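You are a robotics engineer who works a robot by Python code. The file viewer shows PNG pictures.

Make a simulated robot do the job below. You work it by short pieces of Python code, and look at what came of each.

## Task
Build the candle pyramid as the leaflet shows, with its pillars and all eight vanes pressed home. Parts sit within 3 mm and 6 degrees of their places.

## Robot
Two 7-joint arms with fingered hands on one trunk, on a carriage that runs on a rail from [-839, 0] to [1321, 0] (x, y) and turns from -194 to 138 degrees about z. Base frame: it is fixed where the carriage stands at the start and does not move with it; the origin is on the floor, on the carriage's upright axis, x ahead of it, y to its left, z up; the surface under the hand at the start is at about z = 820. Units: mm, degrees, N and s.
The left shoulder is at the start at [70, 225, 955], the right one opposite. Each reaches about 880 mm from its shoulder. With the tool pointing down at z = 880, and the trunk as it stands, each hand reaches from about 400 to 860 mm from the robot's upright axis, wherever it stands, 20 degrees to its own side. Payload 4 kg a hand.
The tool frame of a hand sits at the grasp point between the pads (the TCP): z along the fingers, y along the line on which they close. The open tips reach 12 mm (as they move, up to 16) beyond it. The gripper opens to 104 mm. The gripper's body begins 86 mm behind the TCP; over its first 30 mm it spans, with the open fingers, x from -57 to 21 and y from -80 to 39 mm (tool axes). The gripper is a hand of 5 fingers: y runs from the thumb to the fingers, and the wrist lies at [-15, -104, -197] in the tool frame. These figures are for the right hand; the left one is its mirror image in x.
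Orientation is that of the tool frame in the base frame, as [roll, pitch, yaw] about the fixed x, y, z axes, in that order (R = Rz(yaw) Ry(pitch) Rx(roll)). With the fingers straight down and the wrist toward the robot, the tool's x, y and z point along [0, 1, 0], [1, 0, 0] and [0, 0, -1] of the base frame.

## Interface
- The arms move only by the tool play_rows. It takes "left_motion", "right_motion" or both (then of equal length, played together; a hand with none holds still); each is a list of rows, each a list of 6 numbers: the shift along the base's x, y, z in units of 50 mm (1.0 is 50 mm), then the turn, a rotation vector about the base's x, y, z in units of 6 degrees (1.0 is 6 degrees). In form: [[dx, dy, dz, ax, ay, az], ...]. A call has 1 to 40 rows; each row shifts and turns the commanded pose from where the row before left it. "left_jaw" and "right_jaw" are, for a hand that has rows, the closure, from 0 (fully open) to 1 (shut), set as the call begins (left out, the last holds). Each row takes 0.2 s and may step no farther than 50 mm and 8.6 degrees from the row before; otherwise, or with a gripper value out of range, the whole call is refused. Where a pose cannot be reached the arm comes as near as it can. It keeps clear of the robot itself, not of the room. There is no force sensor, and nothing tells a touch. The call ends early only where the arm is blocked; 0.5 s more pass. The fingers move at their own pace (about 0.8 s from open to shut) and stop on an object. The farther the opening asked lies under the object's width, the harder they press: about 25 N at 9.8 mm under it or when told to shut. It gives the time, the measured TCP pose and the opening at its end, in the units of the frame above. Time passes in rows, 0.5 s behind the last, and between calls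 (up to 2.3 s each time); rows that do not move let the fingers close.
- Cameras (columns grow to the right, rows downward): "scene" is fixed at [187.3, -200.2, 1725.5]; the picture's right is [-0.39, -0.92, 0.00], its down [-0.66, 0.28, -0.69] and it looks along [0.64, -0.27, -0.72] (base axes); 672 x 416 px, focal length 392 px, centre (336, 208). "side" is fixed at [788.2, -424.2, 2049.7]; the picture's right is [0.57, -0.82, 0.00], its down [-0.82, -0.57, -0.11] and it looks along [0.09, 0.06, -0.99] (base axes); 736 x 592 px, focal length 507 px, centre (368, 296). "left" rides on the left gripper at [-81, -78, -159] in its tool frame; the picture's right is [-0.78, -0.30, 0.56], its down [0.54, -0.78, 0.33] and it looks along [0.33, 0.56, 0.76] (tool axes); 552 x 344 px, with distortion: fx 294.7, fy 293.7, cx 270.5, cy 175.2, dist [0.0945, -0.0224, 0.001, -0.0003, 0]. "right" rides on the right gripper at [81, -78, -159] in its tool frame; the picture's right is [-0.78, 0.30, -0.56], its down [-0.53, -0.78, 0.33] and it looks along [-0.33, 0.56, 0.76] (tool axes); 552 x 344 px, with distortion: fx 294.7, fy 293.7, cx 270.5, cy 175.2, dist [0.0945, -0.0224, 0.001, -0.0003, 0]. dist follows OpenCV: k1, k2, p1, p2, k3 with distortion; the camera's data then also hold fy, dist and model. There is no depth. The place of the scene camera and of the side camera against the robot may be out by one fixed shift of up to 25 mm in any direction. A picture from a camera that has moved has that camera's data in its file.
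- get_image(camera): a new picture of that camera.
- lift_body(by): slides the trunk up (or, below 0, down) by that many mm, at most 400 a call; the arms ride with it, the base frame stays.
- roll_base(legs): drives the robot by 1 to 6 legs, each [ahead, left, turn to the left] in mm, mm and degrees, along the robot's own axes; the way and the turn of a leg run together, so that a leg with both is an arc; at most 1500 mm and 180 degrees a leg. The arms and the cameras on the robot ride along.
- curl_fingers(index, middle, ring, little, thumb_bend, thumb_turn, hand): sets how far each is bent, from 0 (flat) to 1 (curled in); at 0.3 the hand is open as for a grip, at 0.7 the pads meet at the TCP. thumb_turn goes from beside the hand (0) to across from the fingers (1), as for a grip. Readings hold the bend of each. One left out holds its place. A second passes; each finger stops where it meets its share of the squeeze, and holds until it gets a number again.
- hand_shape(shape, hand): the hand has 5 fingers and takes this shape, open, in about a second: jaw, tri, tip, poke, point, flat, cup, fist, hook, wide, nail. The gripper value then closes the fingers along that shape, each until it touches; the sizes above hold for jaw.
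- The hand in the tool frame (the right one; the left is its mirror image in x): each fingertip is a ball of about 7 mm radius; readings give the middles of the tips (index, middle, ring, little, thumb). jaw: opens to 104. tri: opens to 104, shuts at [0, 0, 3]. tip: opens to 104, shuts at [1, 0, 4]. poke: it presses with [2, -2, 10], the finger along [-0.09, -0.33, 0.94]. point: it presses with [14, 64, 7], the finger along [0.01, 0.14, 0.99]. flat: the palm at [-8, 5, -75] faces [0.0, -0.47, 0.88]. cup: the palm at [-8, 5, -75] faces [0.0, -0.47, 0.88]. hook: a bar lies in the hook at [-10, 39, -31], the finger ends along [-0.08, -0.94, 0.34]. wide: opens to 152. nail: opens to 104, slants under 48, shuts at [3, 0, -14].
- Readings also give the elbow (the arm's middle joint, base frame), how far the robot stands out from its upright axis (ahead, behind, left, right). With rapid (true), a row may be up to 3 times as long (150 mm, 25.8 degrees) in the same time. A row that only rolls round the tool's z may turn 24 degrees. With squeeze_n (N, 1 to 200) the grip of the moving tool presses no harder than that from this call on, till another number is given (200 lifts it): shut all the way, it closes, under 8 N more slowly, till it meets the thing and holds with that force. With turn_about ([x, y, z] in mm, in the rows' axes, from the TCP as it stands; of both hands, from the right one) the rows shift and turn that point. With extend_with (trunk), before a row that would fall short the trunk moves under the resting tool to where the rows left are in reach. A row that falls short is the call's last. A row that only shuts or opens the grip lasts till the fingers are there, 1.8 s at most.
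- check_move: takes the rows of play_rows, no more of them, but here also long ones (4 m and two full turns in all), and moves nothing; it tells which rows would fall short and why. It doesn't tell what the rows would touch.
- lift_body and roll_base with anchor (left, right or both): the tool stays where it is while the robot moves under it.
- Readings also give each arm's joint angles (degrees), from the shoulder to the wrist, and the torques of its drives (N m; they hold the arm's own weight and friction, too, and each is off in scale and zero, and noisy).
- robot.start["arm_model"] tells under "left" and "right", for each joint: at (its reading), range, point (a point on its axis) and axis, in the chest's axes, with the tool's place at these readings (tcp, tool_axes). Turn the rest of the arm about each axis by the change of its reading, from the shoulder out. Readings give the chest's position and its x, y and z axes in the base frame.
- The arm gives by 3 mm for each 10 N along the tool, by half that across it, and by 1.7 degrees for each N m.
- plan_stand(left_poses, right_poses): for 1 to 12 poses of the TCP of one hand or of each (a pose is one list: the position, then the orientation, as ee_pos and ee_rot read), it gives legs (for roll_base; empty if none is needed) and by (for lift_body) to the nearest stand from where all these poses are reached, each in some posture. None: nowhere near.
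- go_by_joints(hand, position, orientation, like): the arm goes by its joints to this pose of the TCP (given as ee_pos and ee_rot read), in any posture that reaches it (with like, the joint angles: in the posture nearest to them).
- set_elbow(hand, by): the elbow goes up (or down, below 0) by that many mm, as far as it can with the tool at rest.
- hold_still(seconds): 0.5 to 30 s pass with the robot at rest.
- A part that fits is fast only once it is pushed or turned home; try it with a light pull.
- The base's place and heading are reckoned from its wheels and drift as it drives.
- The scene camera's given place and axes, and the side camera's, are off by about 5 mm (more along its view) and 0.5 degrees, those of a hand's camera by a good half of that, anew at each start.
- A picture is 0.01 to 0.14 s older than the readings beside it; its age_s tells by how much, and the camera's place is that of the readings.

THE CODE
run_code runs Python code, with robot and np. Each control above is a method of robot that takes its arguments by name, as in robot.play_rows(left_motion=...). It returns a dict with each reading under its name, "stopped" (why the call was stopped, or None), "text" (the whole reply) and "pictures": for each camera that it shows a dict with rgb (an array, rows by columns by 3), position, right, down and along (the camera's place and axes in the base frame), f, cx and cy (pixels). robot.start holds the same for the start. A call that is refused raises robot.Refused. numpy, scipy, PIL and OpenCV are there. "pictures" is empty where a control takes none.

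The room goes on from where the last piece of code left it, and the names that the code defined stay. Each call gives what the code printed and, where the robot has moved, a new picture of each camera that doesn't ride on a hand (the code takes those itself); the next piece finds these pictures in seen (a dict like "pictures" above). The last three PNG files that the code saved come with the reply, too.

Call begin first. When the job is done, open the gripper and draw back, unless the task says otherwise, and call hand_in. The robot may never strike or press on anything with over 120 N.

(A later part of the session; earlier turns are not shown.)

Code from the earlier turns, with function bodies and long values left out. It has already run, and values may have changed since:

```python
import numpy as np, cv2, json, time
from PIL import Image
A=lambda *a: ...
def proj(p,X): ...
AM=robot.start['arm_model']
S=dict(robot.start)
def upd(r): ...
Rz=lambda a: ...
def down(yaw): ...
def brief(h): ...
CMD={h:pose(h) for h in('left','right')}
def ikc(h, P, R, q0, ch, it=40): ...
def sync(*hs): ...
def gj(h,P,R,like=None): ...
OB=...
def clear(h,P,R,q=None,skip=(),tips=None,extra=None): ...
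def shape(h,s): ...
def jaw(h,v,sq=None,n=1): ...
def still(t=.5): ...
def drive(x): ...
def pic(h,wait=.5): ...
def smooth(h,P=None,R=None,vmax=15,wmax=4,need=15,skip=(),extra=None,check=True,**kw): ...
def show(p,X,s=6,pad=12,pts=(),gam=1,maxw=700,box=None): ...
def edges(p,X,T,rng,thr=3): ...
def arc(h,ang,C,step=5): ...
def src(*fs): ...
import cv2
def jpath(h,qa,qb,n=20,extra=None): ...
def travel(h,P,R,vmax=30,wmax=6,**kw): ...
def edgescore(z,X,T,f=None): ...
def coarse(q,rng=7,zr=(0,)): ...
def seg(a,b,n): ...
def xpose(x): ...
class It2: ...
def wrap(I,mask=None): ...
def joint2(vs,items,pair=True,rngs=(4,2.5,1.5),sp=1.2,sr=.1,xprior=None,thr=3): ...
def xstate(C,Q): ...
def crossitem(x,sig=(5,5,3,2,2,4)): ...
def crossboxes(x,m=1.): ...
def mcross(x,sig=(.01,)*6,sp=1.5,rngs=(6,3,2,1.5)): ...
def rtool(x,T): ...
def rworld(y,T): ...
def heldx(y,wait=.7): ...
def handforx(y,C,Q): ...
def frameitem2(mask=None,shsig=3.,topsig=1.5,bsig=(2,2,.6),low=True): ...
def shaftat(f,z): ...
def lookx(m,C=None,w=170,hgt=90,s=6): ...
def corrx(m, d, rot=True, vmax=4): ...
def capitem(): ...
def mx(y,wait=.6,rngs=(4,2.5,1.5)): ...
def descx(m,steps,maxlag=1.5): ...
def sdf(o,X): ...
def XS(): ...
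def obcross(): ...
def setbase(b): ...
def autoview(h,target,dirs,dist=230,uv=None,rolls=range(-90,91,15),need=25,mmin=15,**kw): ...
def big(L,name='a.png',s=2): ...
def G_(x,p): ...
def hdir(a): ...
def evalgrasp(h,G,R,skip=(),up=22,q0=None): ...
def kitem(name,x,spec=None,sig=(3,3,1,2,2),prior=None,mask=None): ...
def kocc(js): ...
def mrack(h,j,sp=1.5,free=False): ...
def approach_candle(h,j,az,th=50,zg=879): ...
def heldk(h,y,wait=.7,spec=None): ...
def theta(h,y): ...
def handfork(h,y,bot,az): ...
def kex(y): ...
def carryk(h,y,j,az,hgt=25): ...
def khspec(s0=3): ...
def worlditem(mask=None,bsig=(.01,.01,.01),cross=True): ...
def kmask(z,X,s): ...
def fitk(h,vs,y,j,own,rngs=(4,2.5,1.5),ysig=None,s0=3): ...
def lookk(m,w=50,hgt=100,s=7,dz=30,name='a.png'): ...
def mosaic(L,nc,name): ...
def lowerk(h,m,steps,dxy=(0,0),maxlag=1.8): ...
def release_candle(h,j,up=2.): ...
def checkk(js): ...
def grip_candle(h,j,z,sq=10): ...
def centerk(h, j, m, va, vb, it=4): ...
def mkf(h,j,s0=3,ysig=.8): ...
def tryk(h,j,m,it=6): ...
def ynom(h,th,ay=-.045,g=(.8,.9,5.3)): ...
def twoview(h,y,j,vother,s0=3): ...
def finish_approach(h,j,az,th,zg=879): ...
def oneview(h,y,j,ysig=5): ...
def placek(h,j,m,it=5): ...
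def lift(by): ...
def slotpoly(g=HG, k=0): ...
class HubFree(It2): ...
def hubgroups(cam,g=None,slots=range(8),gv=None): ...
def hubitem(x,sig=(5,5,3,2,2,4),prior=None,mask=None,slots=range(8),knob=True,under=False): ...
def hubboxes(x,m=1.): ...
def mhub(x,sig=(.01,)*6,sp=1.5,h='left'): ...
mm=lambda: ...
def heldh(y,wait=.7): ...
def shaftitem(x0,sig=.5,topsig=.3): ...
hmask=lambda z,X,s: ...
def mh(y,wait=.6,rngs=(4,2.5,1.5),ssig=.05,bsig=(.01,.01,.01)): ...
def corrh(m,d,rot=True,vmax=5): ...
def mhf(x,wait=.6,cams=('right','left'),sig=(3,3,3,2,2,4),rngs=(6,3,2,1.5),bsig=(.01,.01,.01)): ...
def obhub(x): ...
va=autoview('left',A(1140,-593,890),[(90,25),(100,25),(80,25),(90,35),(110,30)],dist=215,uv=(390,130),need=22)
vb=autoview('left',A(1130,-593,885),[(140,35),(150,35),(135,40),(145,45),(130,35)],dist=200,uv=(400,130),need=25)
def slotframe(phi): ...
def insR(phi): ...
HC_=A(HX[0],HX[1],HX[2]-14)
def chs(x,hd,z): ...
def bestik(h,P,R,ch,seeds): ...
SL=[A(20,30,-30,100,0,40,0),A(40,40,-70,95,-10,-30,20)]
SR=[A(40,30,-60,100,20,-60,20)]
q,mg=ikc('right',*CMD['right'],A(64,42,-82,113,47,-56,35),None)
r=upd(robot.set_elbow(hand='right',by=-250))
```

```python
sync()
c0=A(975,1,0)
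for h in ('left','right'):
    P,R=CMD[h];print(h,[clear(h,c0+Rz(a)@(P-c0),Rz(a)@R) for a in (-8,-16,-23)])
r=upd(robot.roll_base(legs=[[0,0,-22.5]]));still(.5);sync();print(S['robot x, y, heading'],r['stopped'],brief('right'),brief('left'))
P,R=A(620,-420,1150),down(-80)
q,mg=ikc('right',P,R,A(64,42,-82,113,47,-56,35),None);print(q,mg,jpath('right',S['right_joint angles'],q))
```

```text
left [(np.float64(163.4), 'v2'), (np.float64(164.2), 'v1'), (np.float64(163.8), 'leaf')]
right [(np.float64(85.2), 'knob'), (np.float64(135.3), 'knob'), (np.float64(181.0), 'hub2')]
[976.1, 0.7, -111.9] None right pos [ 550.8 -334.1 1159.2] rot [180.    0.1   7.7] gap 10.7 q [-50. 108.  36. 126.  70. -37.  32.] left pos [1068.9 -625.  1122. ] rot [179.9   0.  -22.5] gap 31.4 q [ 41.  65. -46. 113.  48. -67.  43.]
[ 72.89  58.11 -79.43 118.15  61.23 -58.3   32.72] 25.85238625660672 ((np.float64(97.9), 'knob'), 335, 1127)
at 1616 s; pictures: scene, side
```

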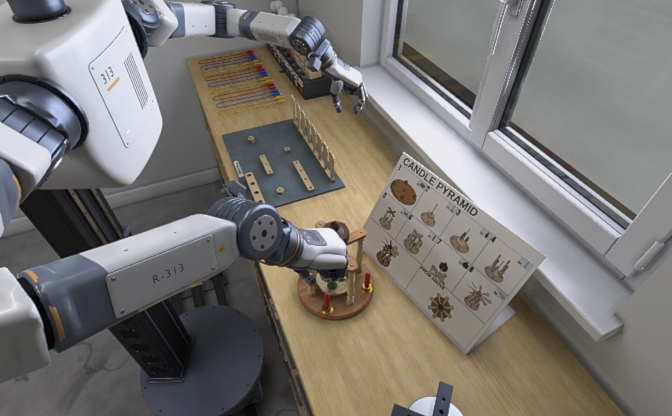

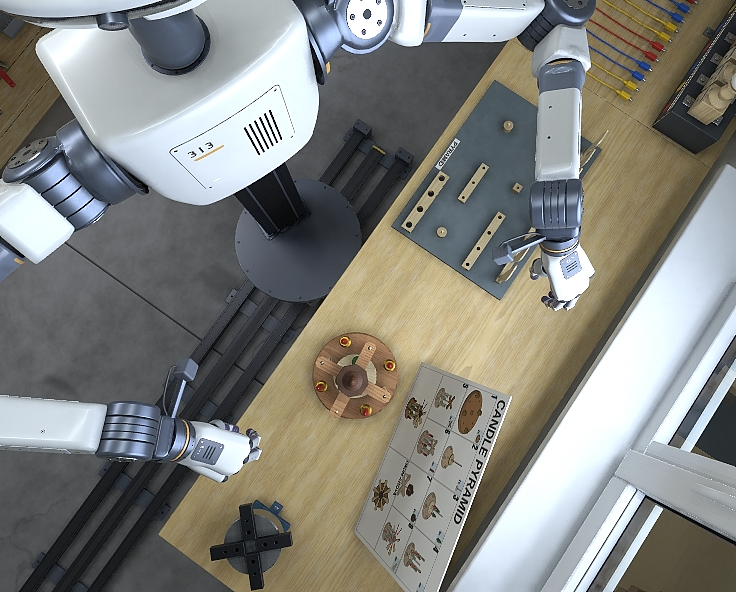

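```python
P,R=A(580,-420,1165),down(-80)
q,mg=ikc('right',P,R,A(64,42,-82,113,47,-56,35),None);print(q,mg,jpath('right',S['right_joint angles'],q))
gj('right',P,R,q)
VG=dict(t=2.8,tw=5.0,tl=12.,out=[(0,7.4),(16,8.7),(85.7,21.4),(97.3,20.2),(104,13.9)])
def vanepoly(g=VG,tang=True):
    Rr=[(w,z) for z,w in g['out']]
    if tang: Rr=[(g['tw'],-g['tl']),(g['tw'],0)]+Rr
    return A(Rr+[(-w,z) for w,z in Rr[::-1]])
def vanegroups(cam,g=VG,tang=True,zmax=200,step=4.,minw=1.3,end=1.2):
    # origin at the shoulder middle, z along the blade, x across, y through
    p=vanepoly(g,tang);G=[];s=np.sign(cam[1]);t=g['t']/2;n=len(p)
    for i in range(n if tang else n-1):
        a,b=p[i],p[(i+1)%n];d=b-a;L=np.linalg.norm(d);d=d/L;nn=A(d[1],0,-d[0])
        if L<3.5: continue
        k=max(2,int(L/(step if min(a[1],b[1])>=0 else 1.6)));a2,b2=a+d*end,b-d*end
        mid=A((a[0]+b[0])/2,0,(a[1]+b[1])/2);v=cam-mid;D=np.linalg.norm(v);v/=D
        e=A(d[0],0,d[1]);m_=np.cross(e,v);m_/=np.linalg.norm(m_);wpx=g['t']*abs(m_[1])*295/D
        ys=[s*t] if v@nn<=0 else ([-s*t,s*t] if wpx>minw*1.6 else [-s*t])
        for y in ys:
            X,T=seg((a2[0],y,a2[1]),(b2[0],y,b2[1]),k);kk=X[:,2]<zmax
            if kk.sum()>1: G.append((X[kk],T[kk]))
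    return G
def vaneitem(x,sig=(5,5,3,2,2,4),name='v',tang=True,zmax=200,mask=None,prior=None):
    x=A(x);I=It2(name,x,local=lambda v,z:vanegroups(xpose(v)[1].T@(z['position']-xpose(v)[0]),tang=tang,zmax=zmax),pose=xpose,prior=prior or(lambda v:(v-x)/A(sig)),mask=mask,gate=.3);I.occ=[];return I
its=[vaneitem(A(x,-593.4,843,0,0,0),(3,3,3,2,2,2),'v%d'%j,False) for j,x in enumerate((1112.7,1166.7,1220.7))]
vs,o=joint2([va,vb],its,pair=False,sp=.5,sr=.1,rngs=(5,3,2,1.5),thr=2)
for j in range(3): print(o['v%d'%j])
print(o['inl'],o['D'])
mosaic([show(v,np.vstack(list(o['X'][i].values())),pad=10,maxw=900) for i,v in enumerate(vs)],2,'a.png')
import inspect;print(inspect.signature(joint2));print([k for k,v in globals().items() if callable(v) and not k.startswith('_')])
```

```text
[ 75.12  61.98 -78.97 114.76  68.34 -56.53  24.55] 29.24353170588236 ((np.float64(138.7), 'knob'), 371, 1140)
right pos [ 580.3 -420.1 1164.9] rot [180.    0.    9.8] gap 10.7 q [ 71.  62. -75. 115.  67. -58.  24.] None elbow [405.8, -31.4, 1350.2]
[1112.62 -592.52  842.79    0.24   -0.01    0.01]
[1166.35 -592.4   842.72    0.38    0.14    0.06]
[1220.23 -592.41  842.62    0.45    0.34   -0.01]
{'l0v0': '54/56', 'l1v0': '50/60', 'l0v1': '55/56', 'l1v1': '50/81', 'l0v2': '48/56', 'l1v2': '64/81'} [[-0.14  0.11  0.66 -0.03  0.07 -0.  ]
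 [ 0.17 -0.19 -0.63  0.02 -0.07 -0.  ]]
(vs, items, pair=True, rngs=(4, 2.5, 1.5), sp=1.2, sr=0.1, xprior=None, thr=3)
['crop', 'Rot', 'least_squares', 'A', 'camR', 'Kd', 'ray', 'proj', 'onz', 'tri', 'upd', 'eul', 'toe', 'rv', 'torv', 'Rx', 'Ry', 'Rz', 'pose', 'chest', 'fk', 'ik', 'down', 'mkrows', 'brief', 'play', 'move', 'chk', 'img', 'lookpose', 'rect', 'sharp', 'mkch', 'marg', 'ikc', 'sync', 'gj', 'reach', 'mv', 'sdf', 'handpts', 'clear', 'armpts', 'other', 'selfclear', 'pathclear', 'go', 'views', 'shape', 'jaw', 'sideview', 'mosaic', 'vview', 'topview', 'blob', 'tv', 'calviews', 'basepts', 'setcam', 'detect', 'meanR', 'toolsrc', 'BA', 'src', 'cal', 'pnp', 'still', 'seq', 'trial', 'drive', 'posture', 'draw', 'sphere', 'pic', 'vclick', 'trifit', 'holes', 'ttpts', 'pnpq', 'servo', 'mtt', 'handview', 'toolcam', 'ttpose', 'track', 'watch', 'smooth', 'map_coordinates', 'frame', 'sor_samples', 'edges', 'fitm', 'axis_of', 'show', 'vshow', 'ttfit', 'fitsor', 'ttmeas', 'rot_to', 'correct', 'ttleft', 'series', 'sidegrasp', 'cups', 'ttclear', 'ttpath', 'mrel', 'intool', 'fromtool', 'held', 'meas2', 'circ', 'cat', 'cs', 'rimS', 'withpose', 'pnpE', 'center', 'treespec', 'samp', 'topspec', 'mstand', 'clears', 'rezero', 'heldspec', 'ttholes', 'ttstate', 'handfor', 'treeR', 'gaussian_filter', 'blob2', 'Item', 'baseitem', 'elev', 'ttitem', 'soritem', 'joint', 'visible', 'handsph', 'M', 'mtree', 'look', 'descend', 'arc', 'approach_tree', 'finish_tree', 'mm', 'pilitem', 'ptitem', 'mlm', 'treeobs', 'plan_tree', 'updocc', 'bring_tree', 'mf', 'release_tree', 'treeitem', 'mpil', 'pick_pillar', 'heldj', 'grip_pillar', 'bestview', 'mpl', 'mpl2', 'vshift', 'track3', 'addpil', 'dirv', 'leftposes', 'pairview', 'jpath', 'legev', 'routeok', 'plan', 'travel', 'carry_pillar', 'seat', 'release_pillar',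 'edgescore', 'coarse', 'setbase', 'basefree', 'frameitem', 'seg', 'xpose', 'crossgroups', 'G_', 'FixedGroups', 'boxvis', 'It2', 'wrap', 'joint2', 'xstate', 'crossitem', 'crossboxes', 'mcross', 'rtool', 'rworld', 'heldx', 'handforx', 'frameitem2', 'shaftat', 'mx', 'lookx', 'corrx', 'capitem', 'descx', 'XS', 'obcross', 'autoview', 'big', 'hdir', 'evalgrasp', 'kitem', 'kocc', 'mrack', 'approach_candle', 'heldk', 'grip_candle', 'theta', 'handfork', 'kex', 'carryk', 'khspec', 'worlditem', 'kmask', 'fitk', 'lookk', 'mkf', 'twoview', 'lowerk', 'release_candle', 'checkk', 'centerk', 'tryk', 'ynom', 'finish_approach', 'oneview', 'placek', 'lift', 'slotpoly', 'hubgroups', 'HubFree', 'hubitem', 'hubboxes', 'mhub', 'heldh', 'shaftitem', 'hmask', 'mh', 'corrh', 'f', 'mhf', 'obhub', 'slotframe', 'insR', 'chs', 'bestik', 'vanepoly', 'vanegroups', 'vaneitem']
at 1621 s; pictures: scene, side, a.png
```

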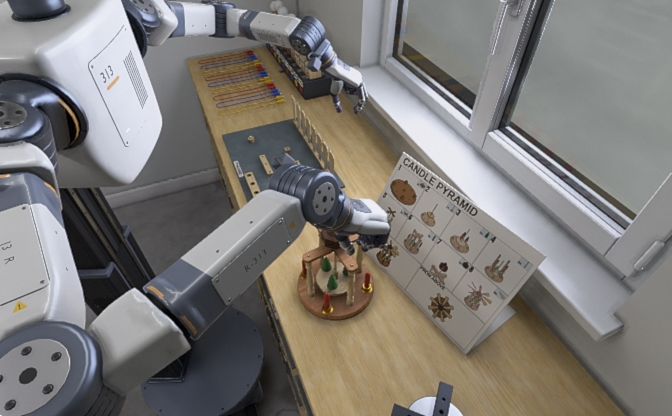

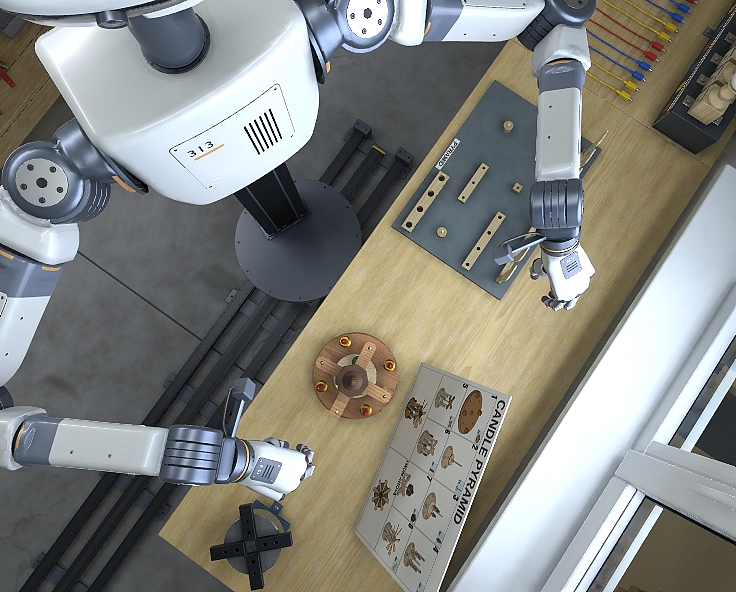

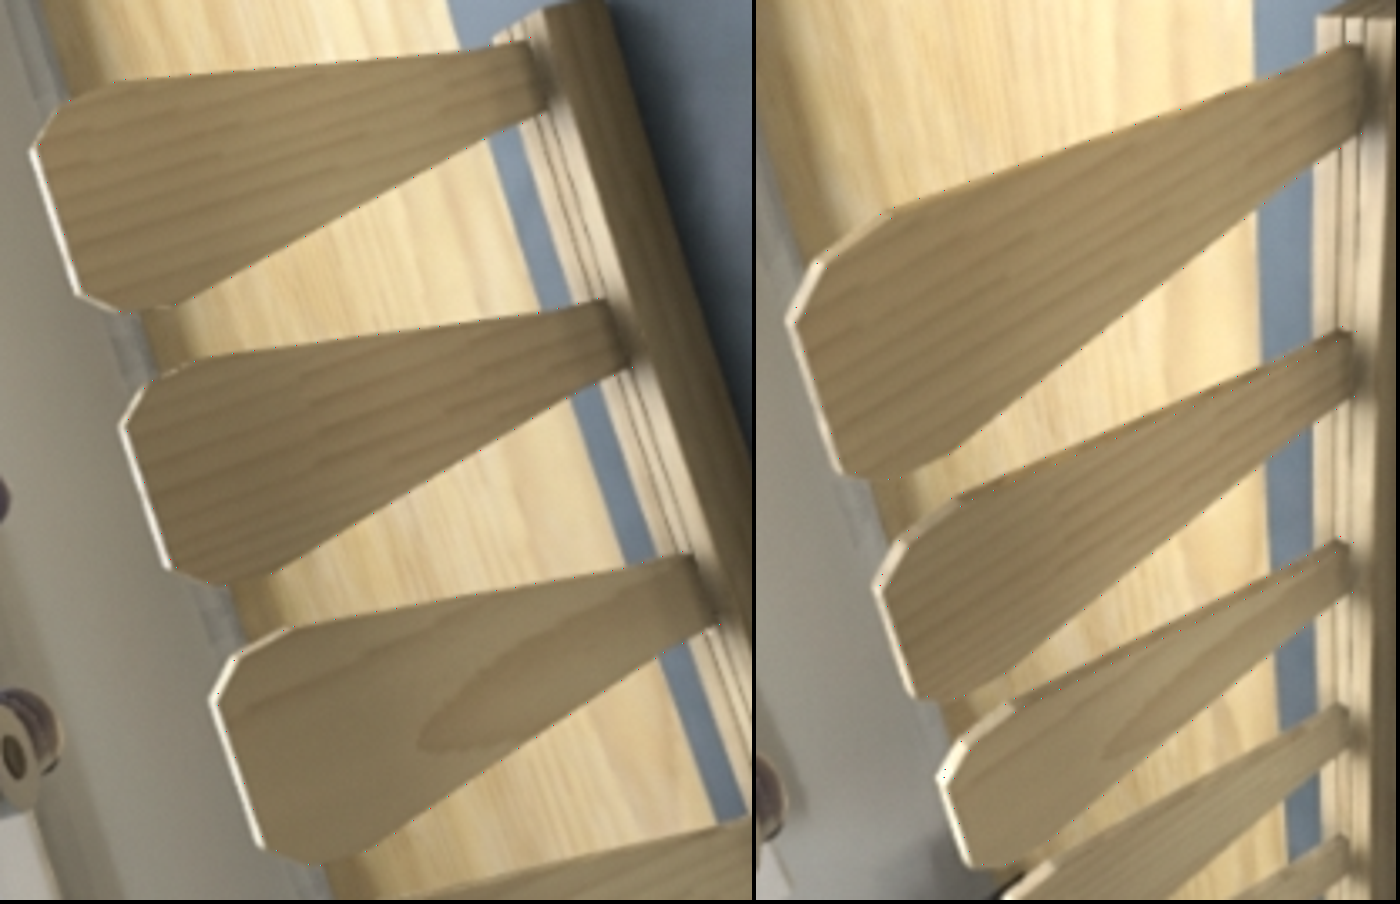

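```python
VXS={j:A(1112.6+53.9*j,-592.5,842.8,0,0,0) for j in range(8)}
def obvanes():
    for j in range(8):
        OB.pop('v%d'%j,None);OB.pop('vl%d'%j,None)
        if j in VXS:
            x,y,z=VXS[j][:3];OB['v%d'%j]=('b',(x-22,y-2,z+45),(x+22,y+2,z+105));OB['vl%d'%j]=('b',(x-14,y-2,800),(x+14,y+2,z+45))
    OB['vrack']=('b',(1098,-601,800),(1506,-584,844))
obvanes()
shape('left','jaw');print(jaw('left',.72,n=4),A(S['left_fingertips']))
travel('left',A(1111,-592.5,985),down(-90),need=20)
def mrackv(js,wait=.6,rngs=(8,5,3,2,1.5),sig=(4,4,2,1,1,1)):
    q=pic('left',wait);its=[vaneitem(VXS[j],sig,'v%d'%j,False) for j in js]
    vs,o=joint2([q],its,pair=False,sp=.01,sr=.001,rngs=rngs,thr=2)
    for j in js: print(j,o['v%d'%j])
    print(o['inl']);return vs,o
vs,o=mrackv([0,1]);mosaic([show(vs[0],np.vstack(list(o['X'][0].values())),pad=30,maxw=900)],1,'a.png')
```

```text
29.3 [[ -6.   20.9   4.1]
 [ 10.8  21.    3.8]
 [ 27.   22.    0.1]
 [ 43.4  24.7 -11.8]
 [  0.6 -23.    2.8]]
left pos [1109.9 -592.4  985.6] rot [179.8   0.4  -0.1] gap 29.4 q [ 22.  62. -48. 111.  21. -66.  74.] (np.float64(31.2), 'v0')
0 [1112.22 -593.45  839.     -0.72    0.09   -2.6 ]
1 [1165.02 -592.31  842.7     0.32   -0.03    0.06]
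{'l0v0': '44/61', 'l0v1': '13/15'}
at 1626 s; pictures: scene, side, a.png
```

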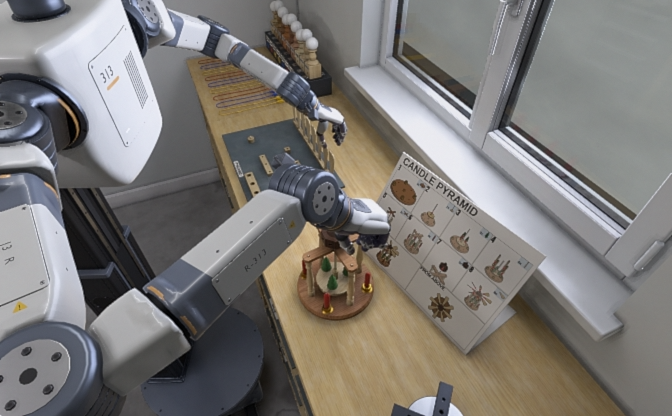

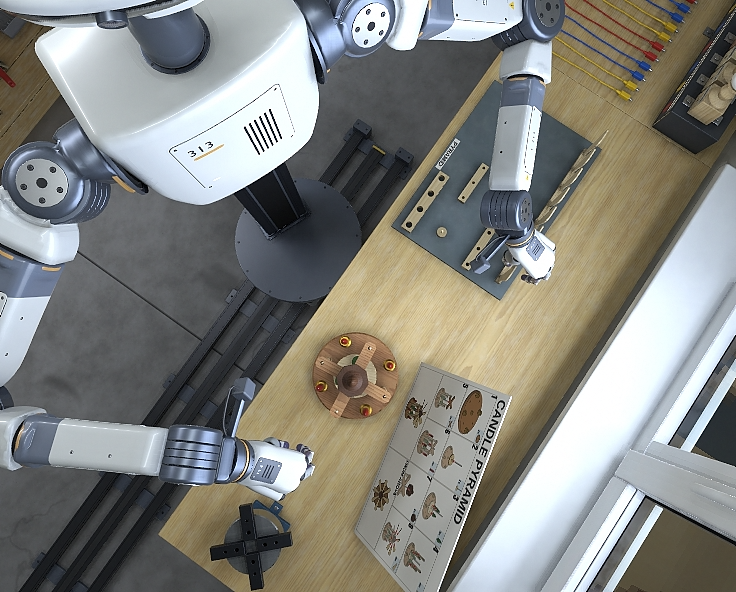

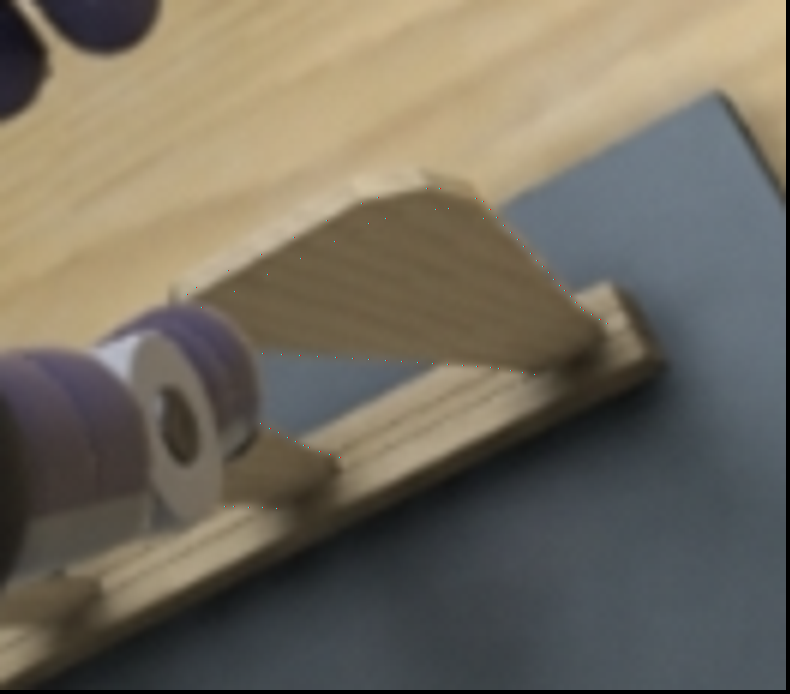

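```python
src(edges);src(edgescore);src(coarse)
vs,o=mrackv([0,1],0,rngs=(4,2.5,1.5),sig=(3,3,.05,.1,.1,.1));mosaic([show(vs[0],np.vstack(list(o['X'][0].values())),pad=30,maxw=900)],1,'a.png')
```

```text
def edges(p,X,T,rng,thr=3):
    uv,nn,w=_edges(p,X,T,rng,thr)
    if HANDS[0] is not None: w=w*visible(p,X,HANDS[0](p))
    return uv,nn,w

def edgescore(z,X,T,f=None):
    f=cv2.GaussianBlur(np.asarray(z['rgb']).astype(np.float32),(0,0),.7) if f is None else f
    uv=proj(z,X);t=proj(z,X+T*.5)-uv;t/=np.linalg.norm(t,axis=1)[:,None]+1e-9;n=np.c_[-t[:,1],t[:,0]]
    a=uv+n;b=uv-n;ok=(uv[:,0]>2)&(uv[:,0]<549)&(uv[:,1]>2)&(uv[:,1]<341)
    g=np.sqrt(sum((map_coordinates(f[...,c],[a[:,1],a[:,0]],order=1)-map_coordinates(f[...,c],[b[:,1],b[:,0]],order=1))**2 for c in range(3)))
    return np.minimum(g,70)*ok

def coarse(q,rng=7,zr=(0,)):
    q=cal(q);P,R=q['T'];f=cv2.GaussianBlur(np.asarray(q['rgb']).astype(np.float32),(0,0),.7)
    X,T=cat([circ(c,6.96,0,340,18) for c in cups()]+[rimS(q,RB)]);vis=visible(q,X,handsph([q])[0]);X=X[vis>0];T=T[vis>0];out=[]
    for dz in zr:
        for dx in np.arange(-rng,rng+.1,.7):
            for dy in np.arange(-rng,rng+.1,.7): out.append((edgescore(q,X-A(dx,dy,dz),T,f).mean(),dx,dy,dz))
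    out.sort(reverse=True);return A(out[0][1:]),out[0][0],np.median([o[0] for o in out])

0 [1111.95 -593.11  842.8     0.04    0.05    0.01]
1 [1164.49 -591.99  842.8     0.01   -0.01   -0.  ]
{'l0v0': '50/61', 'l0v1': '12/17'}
at 1626 s; pictures: a.png
```

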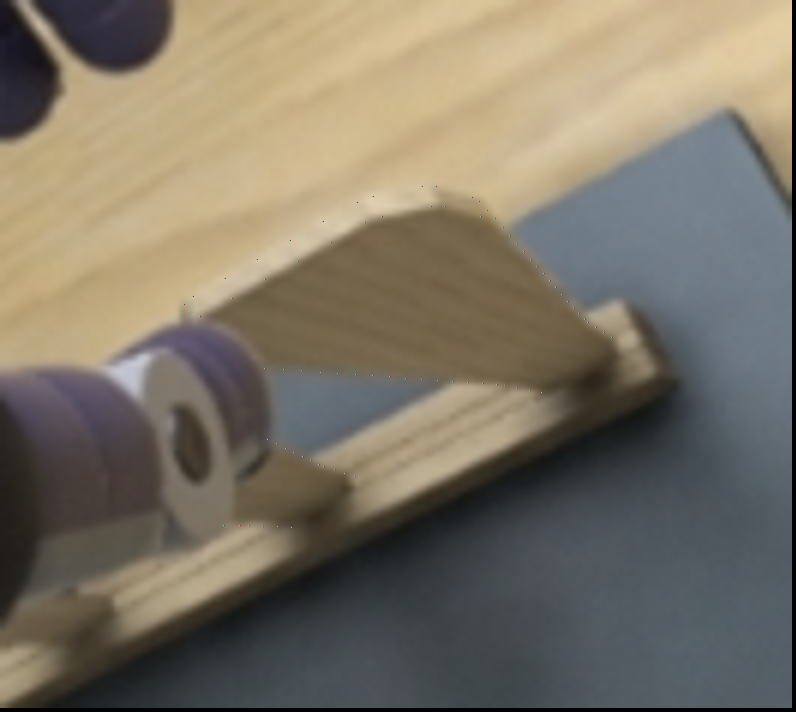

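```python
VXS[0][:3]=o['v0'][:3]
for j in range(1,8): VXS[j][:2]=A(1112+53.9*j,-593)
obvanes()
smooth('left',A(1110.5,-593.3,920),down(-90),vmax=15,check=False)
v1,o1=mrackv([0],rngs=(4,2.5,1.5),sig=(3,3,.05,.1,.1,.1))
smooth('left',A(1110.5,-593.3,888),down(-90),vmax=10,check=False)
v2,o2=mrackv([0],rngs=(4,2.5,1.5),sig=(3,3,.05,.1,.1,.1))
print(brief('left'),v2[0]['T'][0])
mosaic([show(v[0],np.vstack(list(o['X'][0].values())),pad=50,maxw=900) for v,o in((v1,o1),(v2,o2))],2,'a.png')
```

```text
0 [1112.69 -592.51  842.81    0.13    0.06    0.02]
{'l0v0': '45/56'}
0 [1111.79 -592.24  842.82    0.14    0.06    0.06]
{'l0v0': '42/53'}
left pos [1110.6 -593.7  887.9] rot [179.9   0.2  -0.2] gap 29.4 q [ 18.  54. -51.  97.  12. -55.  76.] [1111.   -594.28  887.79]
at 1631 s; pictures: scene, side, a.png
```

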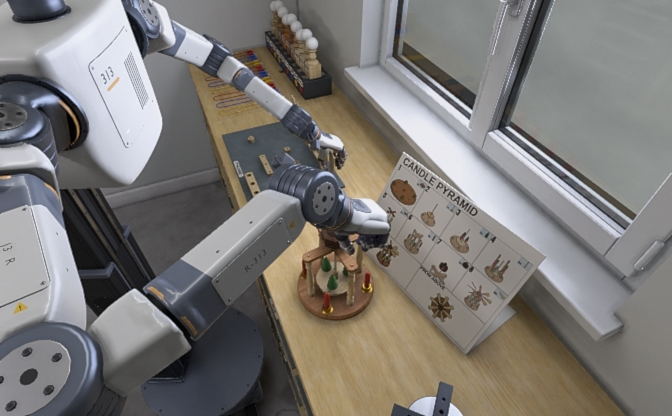

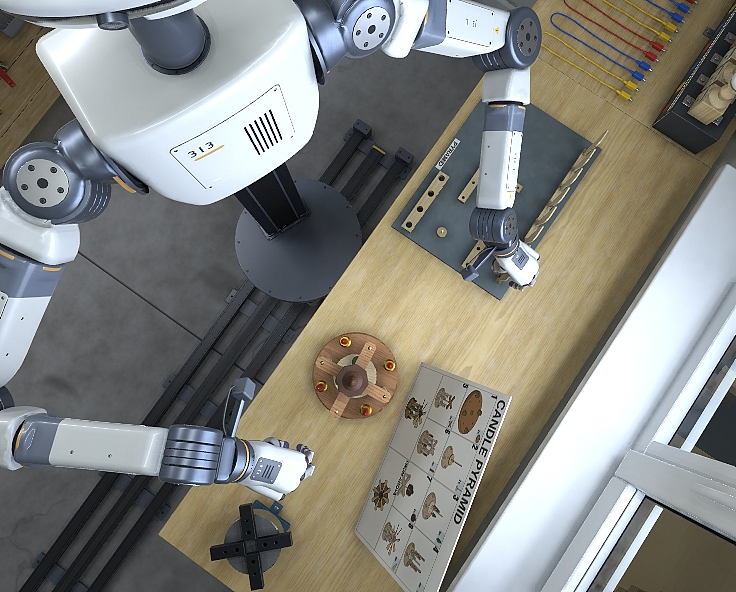

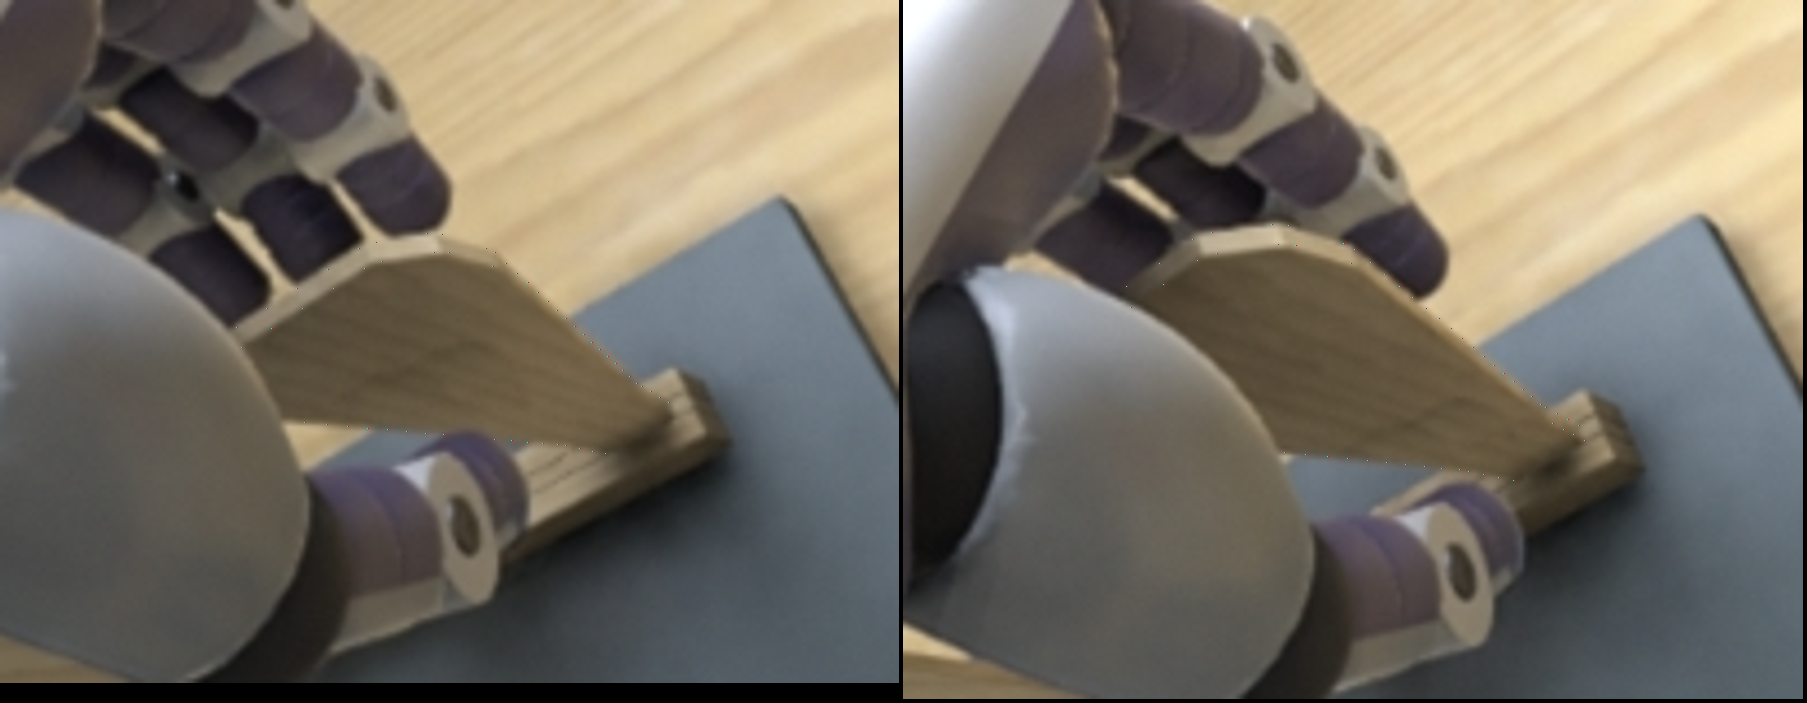

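```python
smooth('left',CMD['left'][0]+A(0,1.3,0),check=False)
print(jaw('left',.9,sq=12,n=2),A(S['left_fingertips']).round(1).tolist())
print(jaw('left',1.,sq=12,n=3),A(S['left_fingertips']).round(1).tolist())
def heldv(y=None,wait=.5,tang=False,sig=(2,2,2,3,3,3),rngs=(4,2.5,1.5),x=None,pr=True):
    q=pic('left',wait);x0=rworld(y,q['T']) if x is None else x
    (z,),o=joint2([q],[vaneitem(x0,sig,tang=tang)],pair=False,sp=.001,sr=.0001,rngs=rngs,thr=2);z['o']=o;y=rtool(o['v'],z['T'])
    if pr: print(round(S['time'],1),'root',y[0],'axis',-y[1][:,2]*57.3,'roll %.1f'%(y[1][1,0]*57.3),list(o['inl'].values()),q['tips'][[0,1,4]].ravel())
    return y,z
yv,z=heldv(x=o2['v0'])
for i in range(3): yv,z=heldv(yv)
mosaic([show(z,np.vstack(list(z['o']['X'][0].values())),pad=50,maxw=900)],2,'a.png')
```

```text
11.7 [[-6.2, 12.1, 4.0], [11.6, 12.8, 4.4], [27.2, 11.4, -0.9], [43.5, 14.6, -12.1], [0.2, -12.6, 3.4]]
0.6 [[-7.2, 6.2, 3.7], [11.1, 7.3, 3.8], [27.0, 1.5, -0.3], [42.4, 4.5, -12.1], [-0.1, -7.6, 1.9]]
1635.5 root [ 0.26 -1.94 44.64] axis [ 0.41 -0.35 57.3 ] roll 2.1 ['37/60'] [-7.2  6.2  3.7 12.3  6.8  4.9 -0.1 -7.6  1.9]
1636.0 root [ 0.89 -1.4  45.01] axis [ 0.47 -0.09 57.3 ] roll -1.6 ['29/43'] [-7.2  6.2  3.7 12.3  6.8  4.9 -0.1 -7.6  1.9]
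1636.5 root [ 1.07 -1.08 45.17] axis [ 0.44  0.17 57.3 ] roll -2.9 ['29/43'] [-7.2  6.2  3.7 12.3  6.8  4.9 -0.1 -7.6  1.9]
1637.0 root [ 0.2  -2.46 45.04] axis [-0.28 -2.26 57.25] roll 3.1 ['37/60'] [-5.6  5.5  4.3 10.9  7.5  4.  -0.1 -7.6  1.9]
at 1637 s; pictures: scene, side, a.png
```

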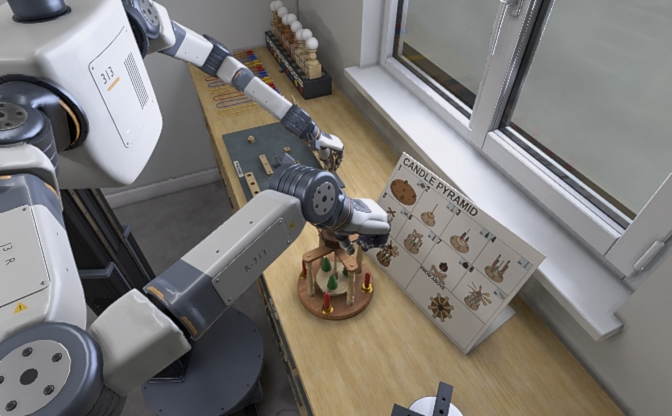

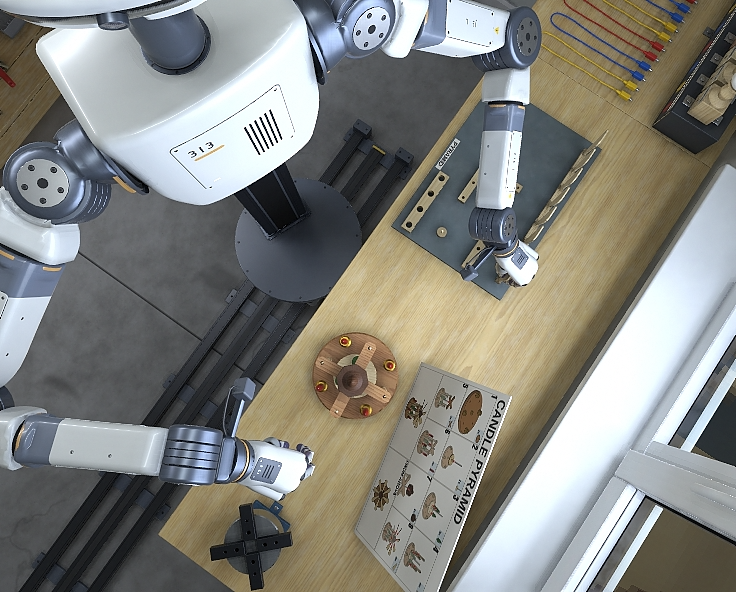

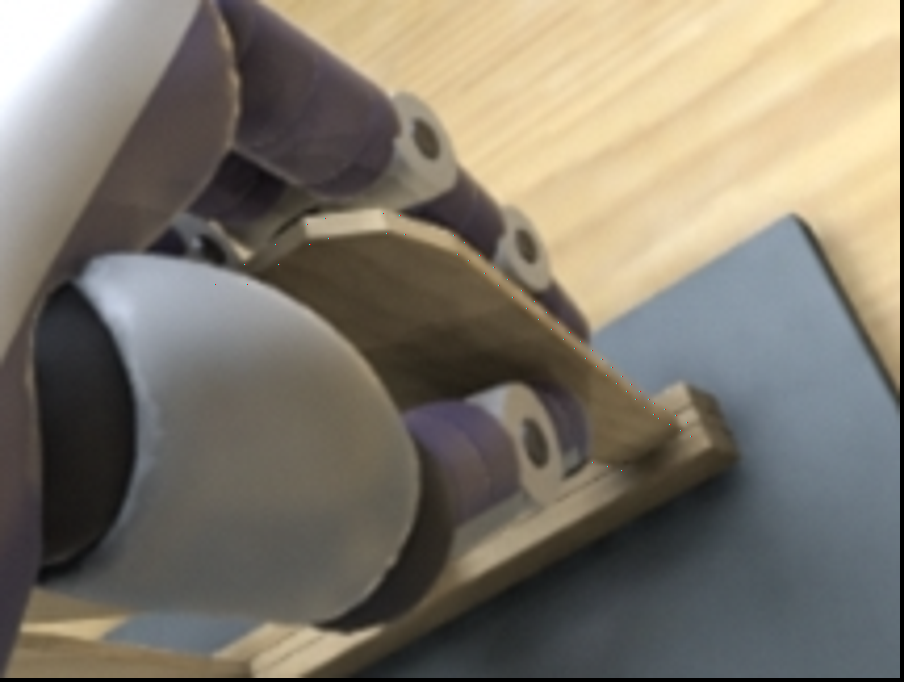

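```python
smooth('left',CMD['left'][0]+A(0,0,6),vmax=3,check=False)
qa=pic('left',.5)
smooth('left',CMD['left'][0]+A(0,0,34),vmax=6,check=False)
L=[pic('left',.8) for i in range(8)]
uv=proj(L[0],L[0]['T'][0]+L[0]['T'][1]@A(0,0,0));print(uv)
def cr(q,box=(215,95,345,195),s=4): return np.asarray(Image.fromarray(q['rgb']).crop(box).resize(((box[2]-box[0])*s,(box[3]-box[1])*s),Image.BICUBIC))
mosaic([cr(q) for q in [qa]+L],3,'a.png')
for q in L: print(q['tips'][[0,1,4]].ravel())
```

```text
[269.5 229. ]
[-4.9  5.8  3.6 10.8  6.3  3.1 -0.1 -7.6  1.9]
[-4.9  5.8  3.6 10.8  6.3  3.1 -0.1 -7.6  1.9]
[-4.9  5.8  3.6 10.8  6.3  3.1 -0.1 -7.6  1.9]
[-4.9  5.8  3.6 10.8  6.3  3.1 -0.1 -7.6  1.9]
[-4.9  5.8  3.6 10.8  6.3  3.1 -0.1 -7.6  1.9]
[-4.9  5.8  3.6 10.8  6.3  3.1 -0.1 -7.6  1.9]
[-4.9  5.8  3.6 10.8  6.3  3.1 -0.1 -7.6  1.9]
[-4.9  5.8  3.6 10.8  6.3  3.1 -0.1 -7.6  1.9]
at 1647 s; pictures: scene, side, a.png
```

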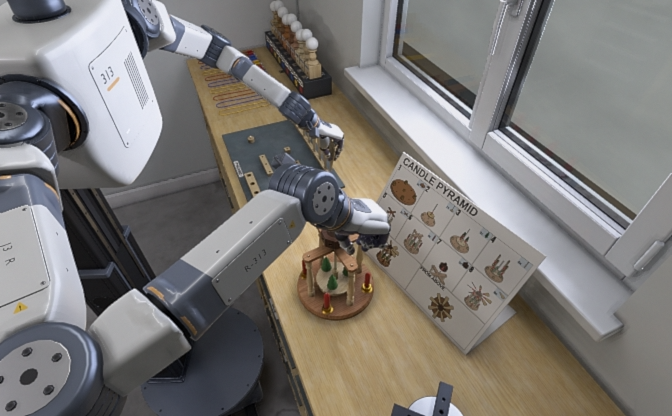

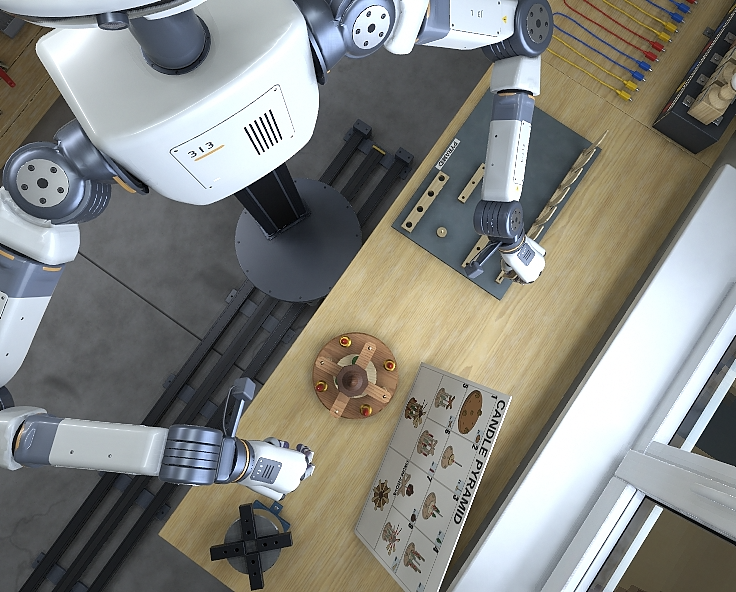

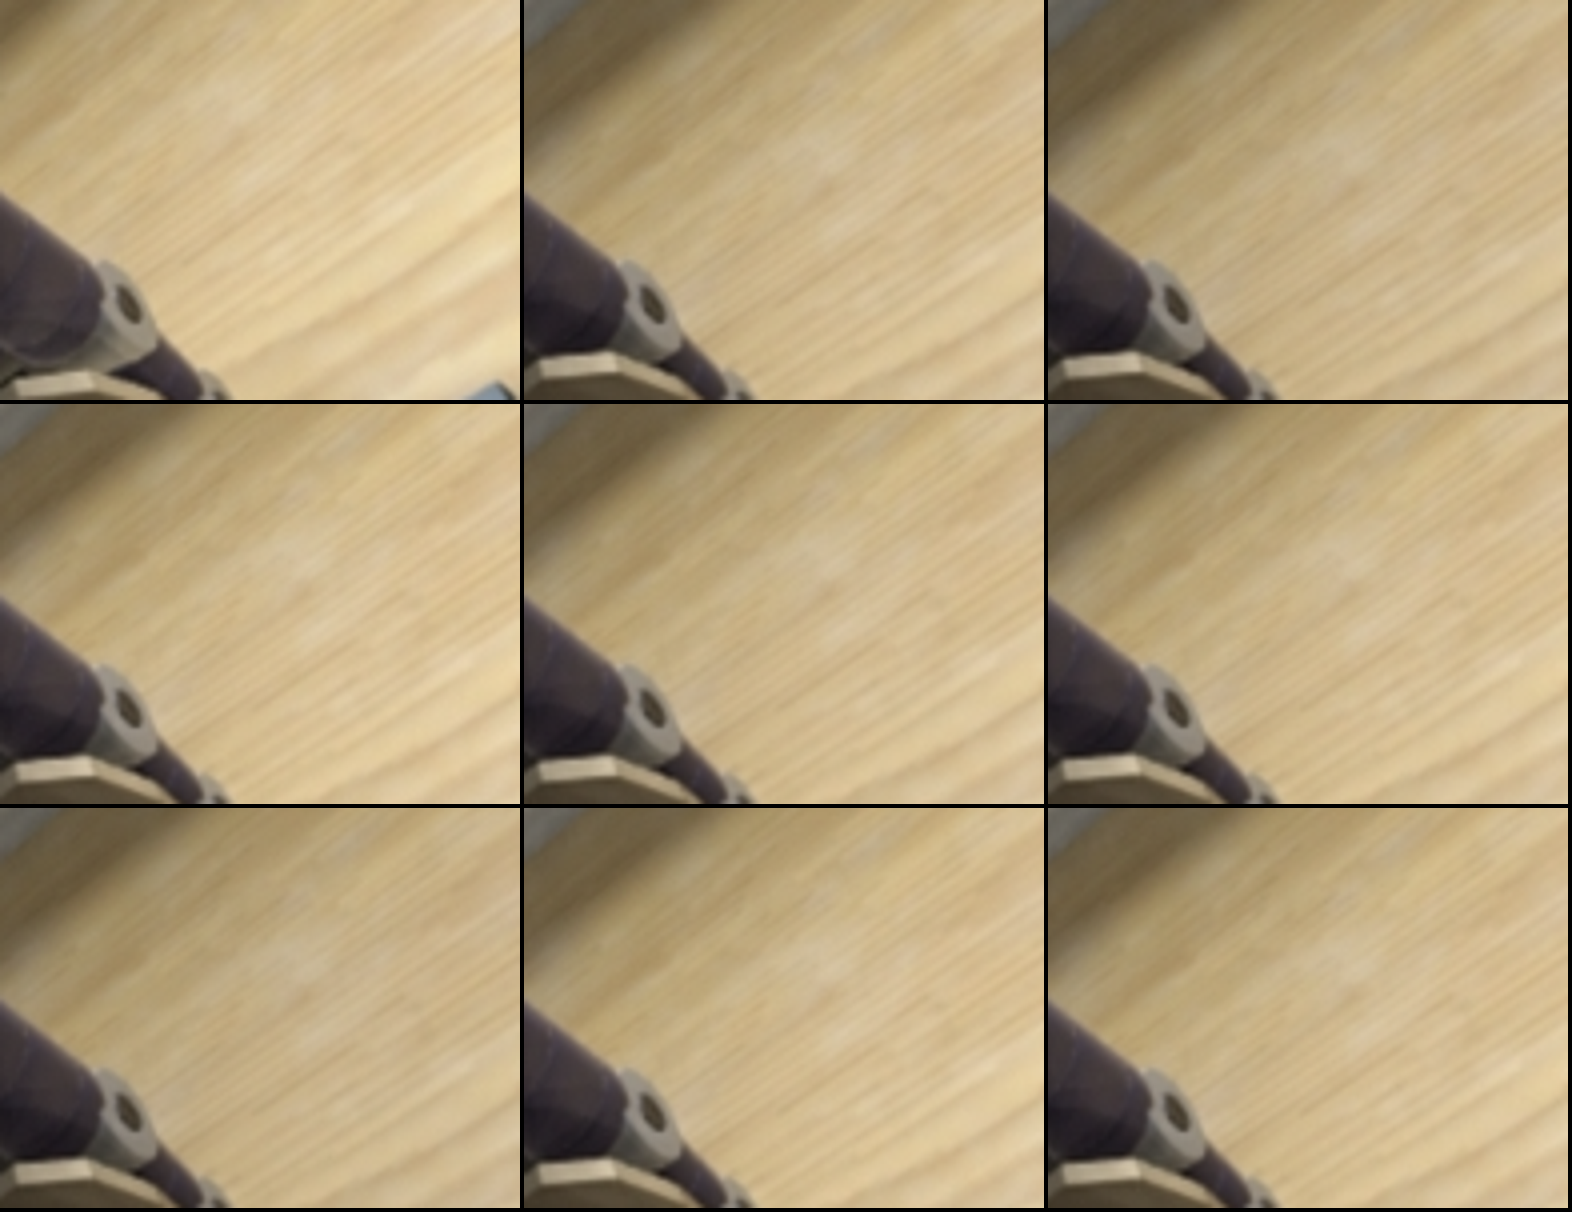

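```python
def cr(q,box=(205,175,335,260),s=4): return np.asarray(Image.fromarray(q['rgb']).crop(box).resize(((box[2]-box[0])*s,(box[3]-box[1])*s),Image.BICUBIC))
mosaic([cr(q,s=7) for q in [qa,L[0],L[3],L[7]]],2,'a.png')
def shift(a,b,box):
    f=lambda q:cv2.cvtColor(q['rgb'],cv2.COLOR_RGB2GRAY).astype(np.float32)
    t=f(a)[box[1]:box[3],box[0]:box[2]];W=np.float32([[1,0,box[0]],[0,1,box[1]]])
    try: cc,W=cv2.findTransformECC(t,f(b),W,cv2.MOTION_TRANSLATION,(3,50,1e-4),None,3)
    except Exception as e: return A(np.nan,np.nan)
    return W[:,2]-A(box[:2])
for q in L: print(shift(L[0],q,(215,180,250,196)),shift(L[0],q,(290,225,312,243)))
```

```text
[-0.05  0.02] [0.   0.02]
[-0.06  0.03] [0.11 0.11]
[-0.05  0.02] [0.11 0.1 ]
[-0.32 -0.11] [0.11 0.07]
[-0.48 -0.39] [0.09 0.07]
[-0.46 -0.4 ] [0.11 0.05]
[-0.46 -0.38] [0.1  0.06]
[-0.46 -0.39] [0.15 0.07]
at 1647 s; pictures: a.png
```

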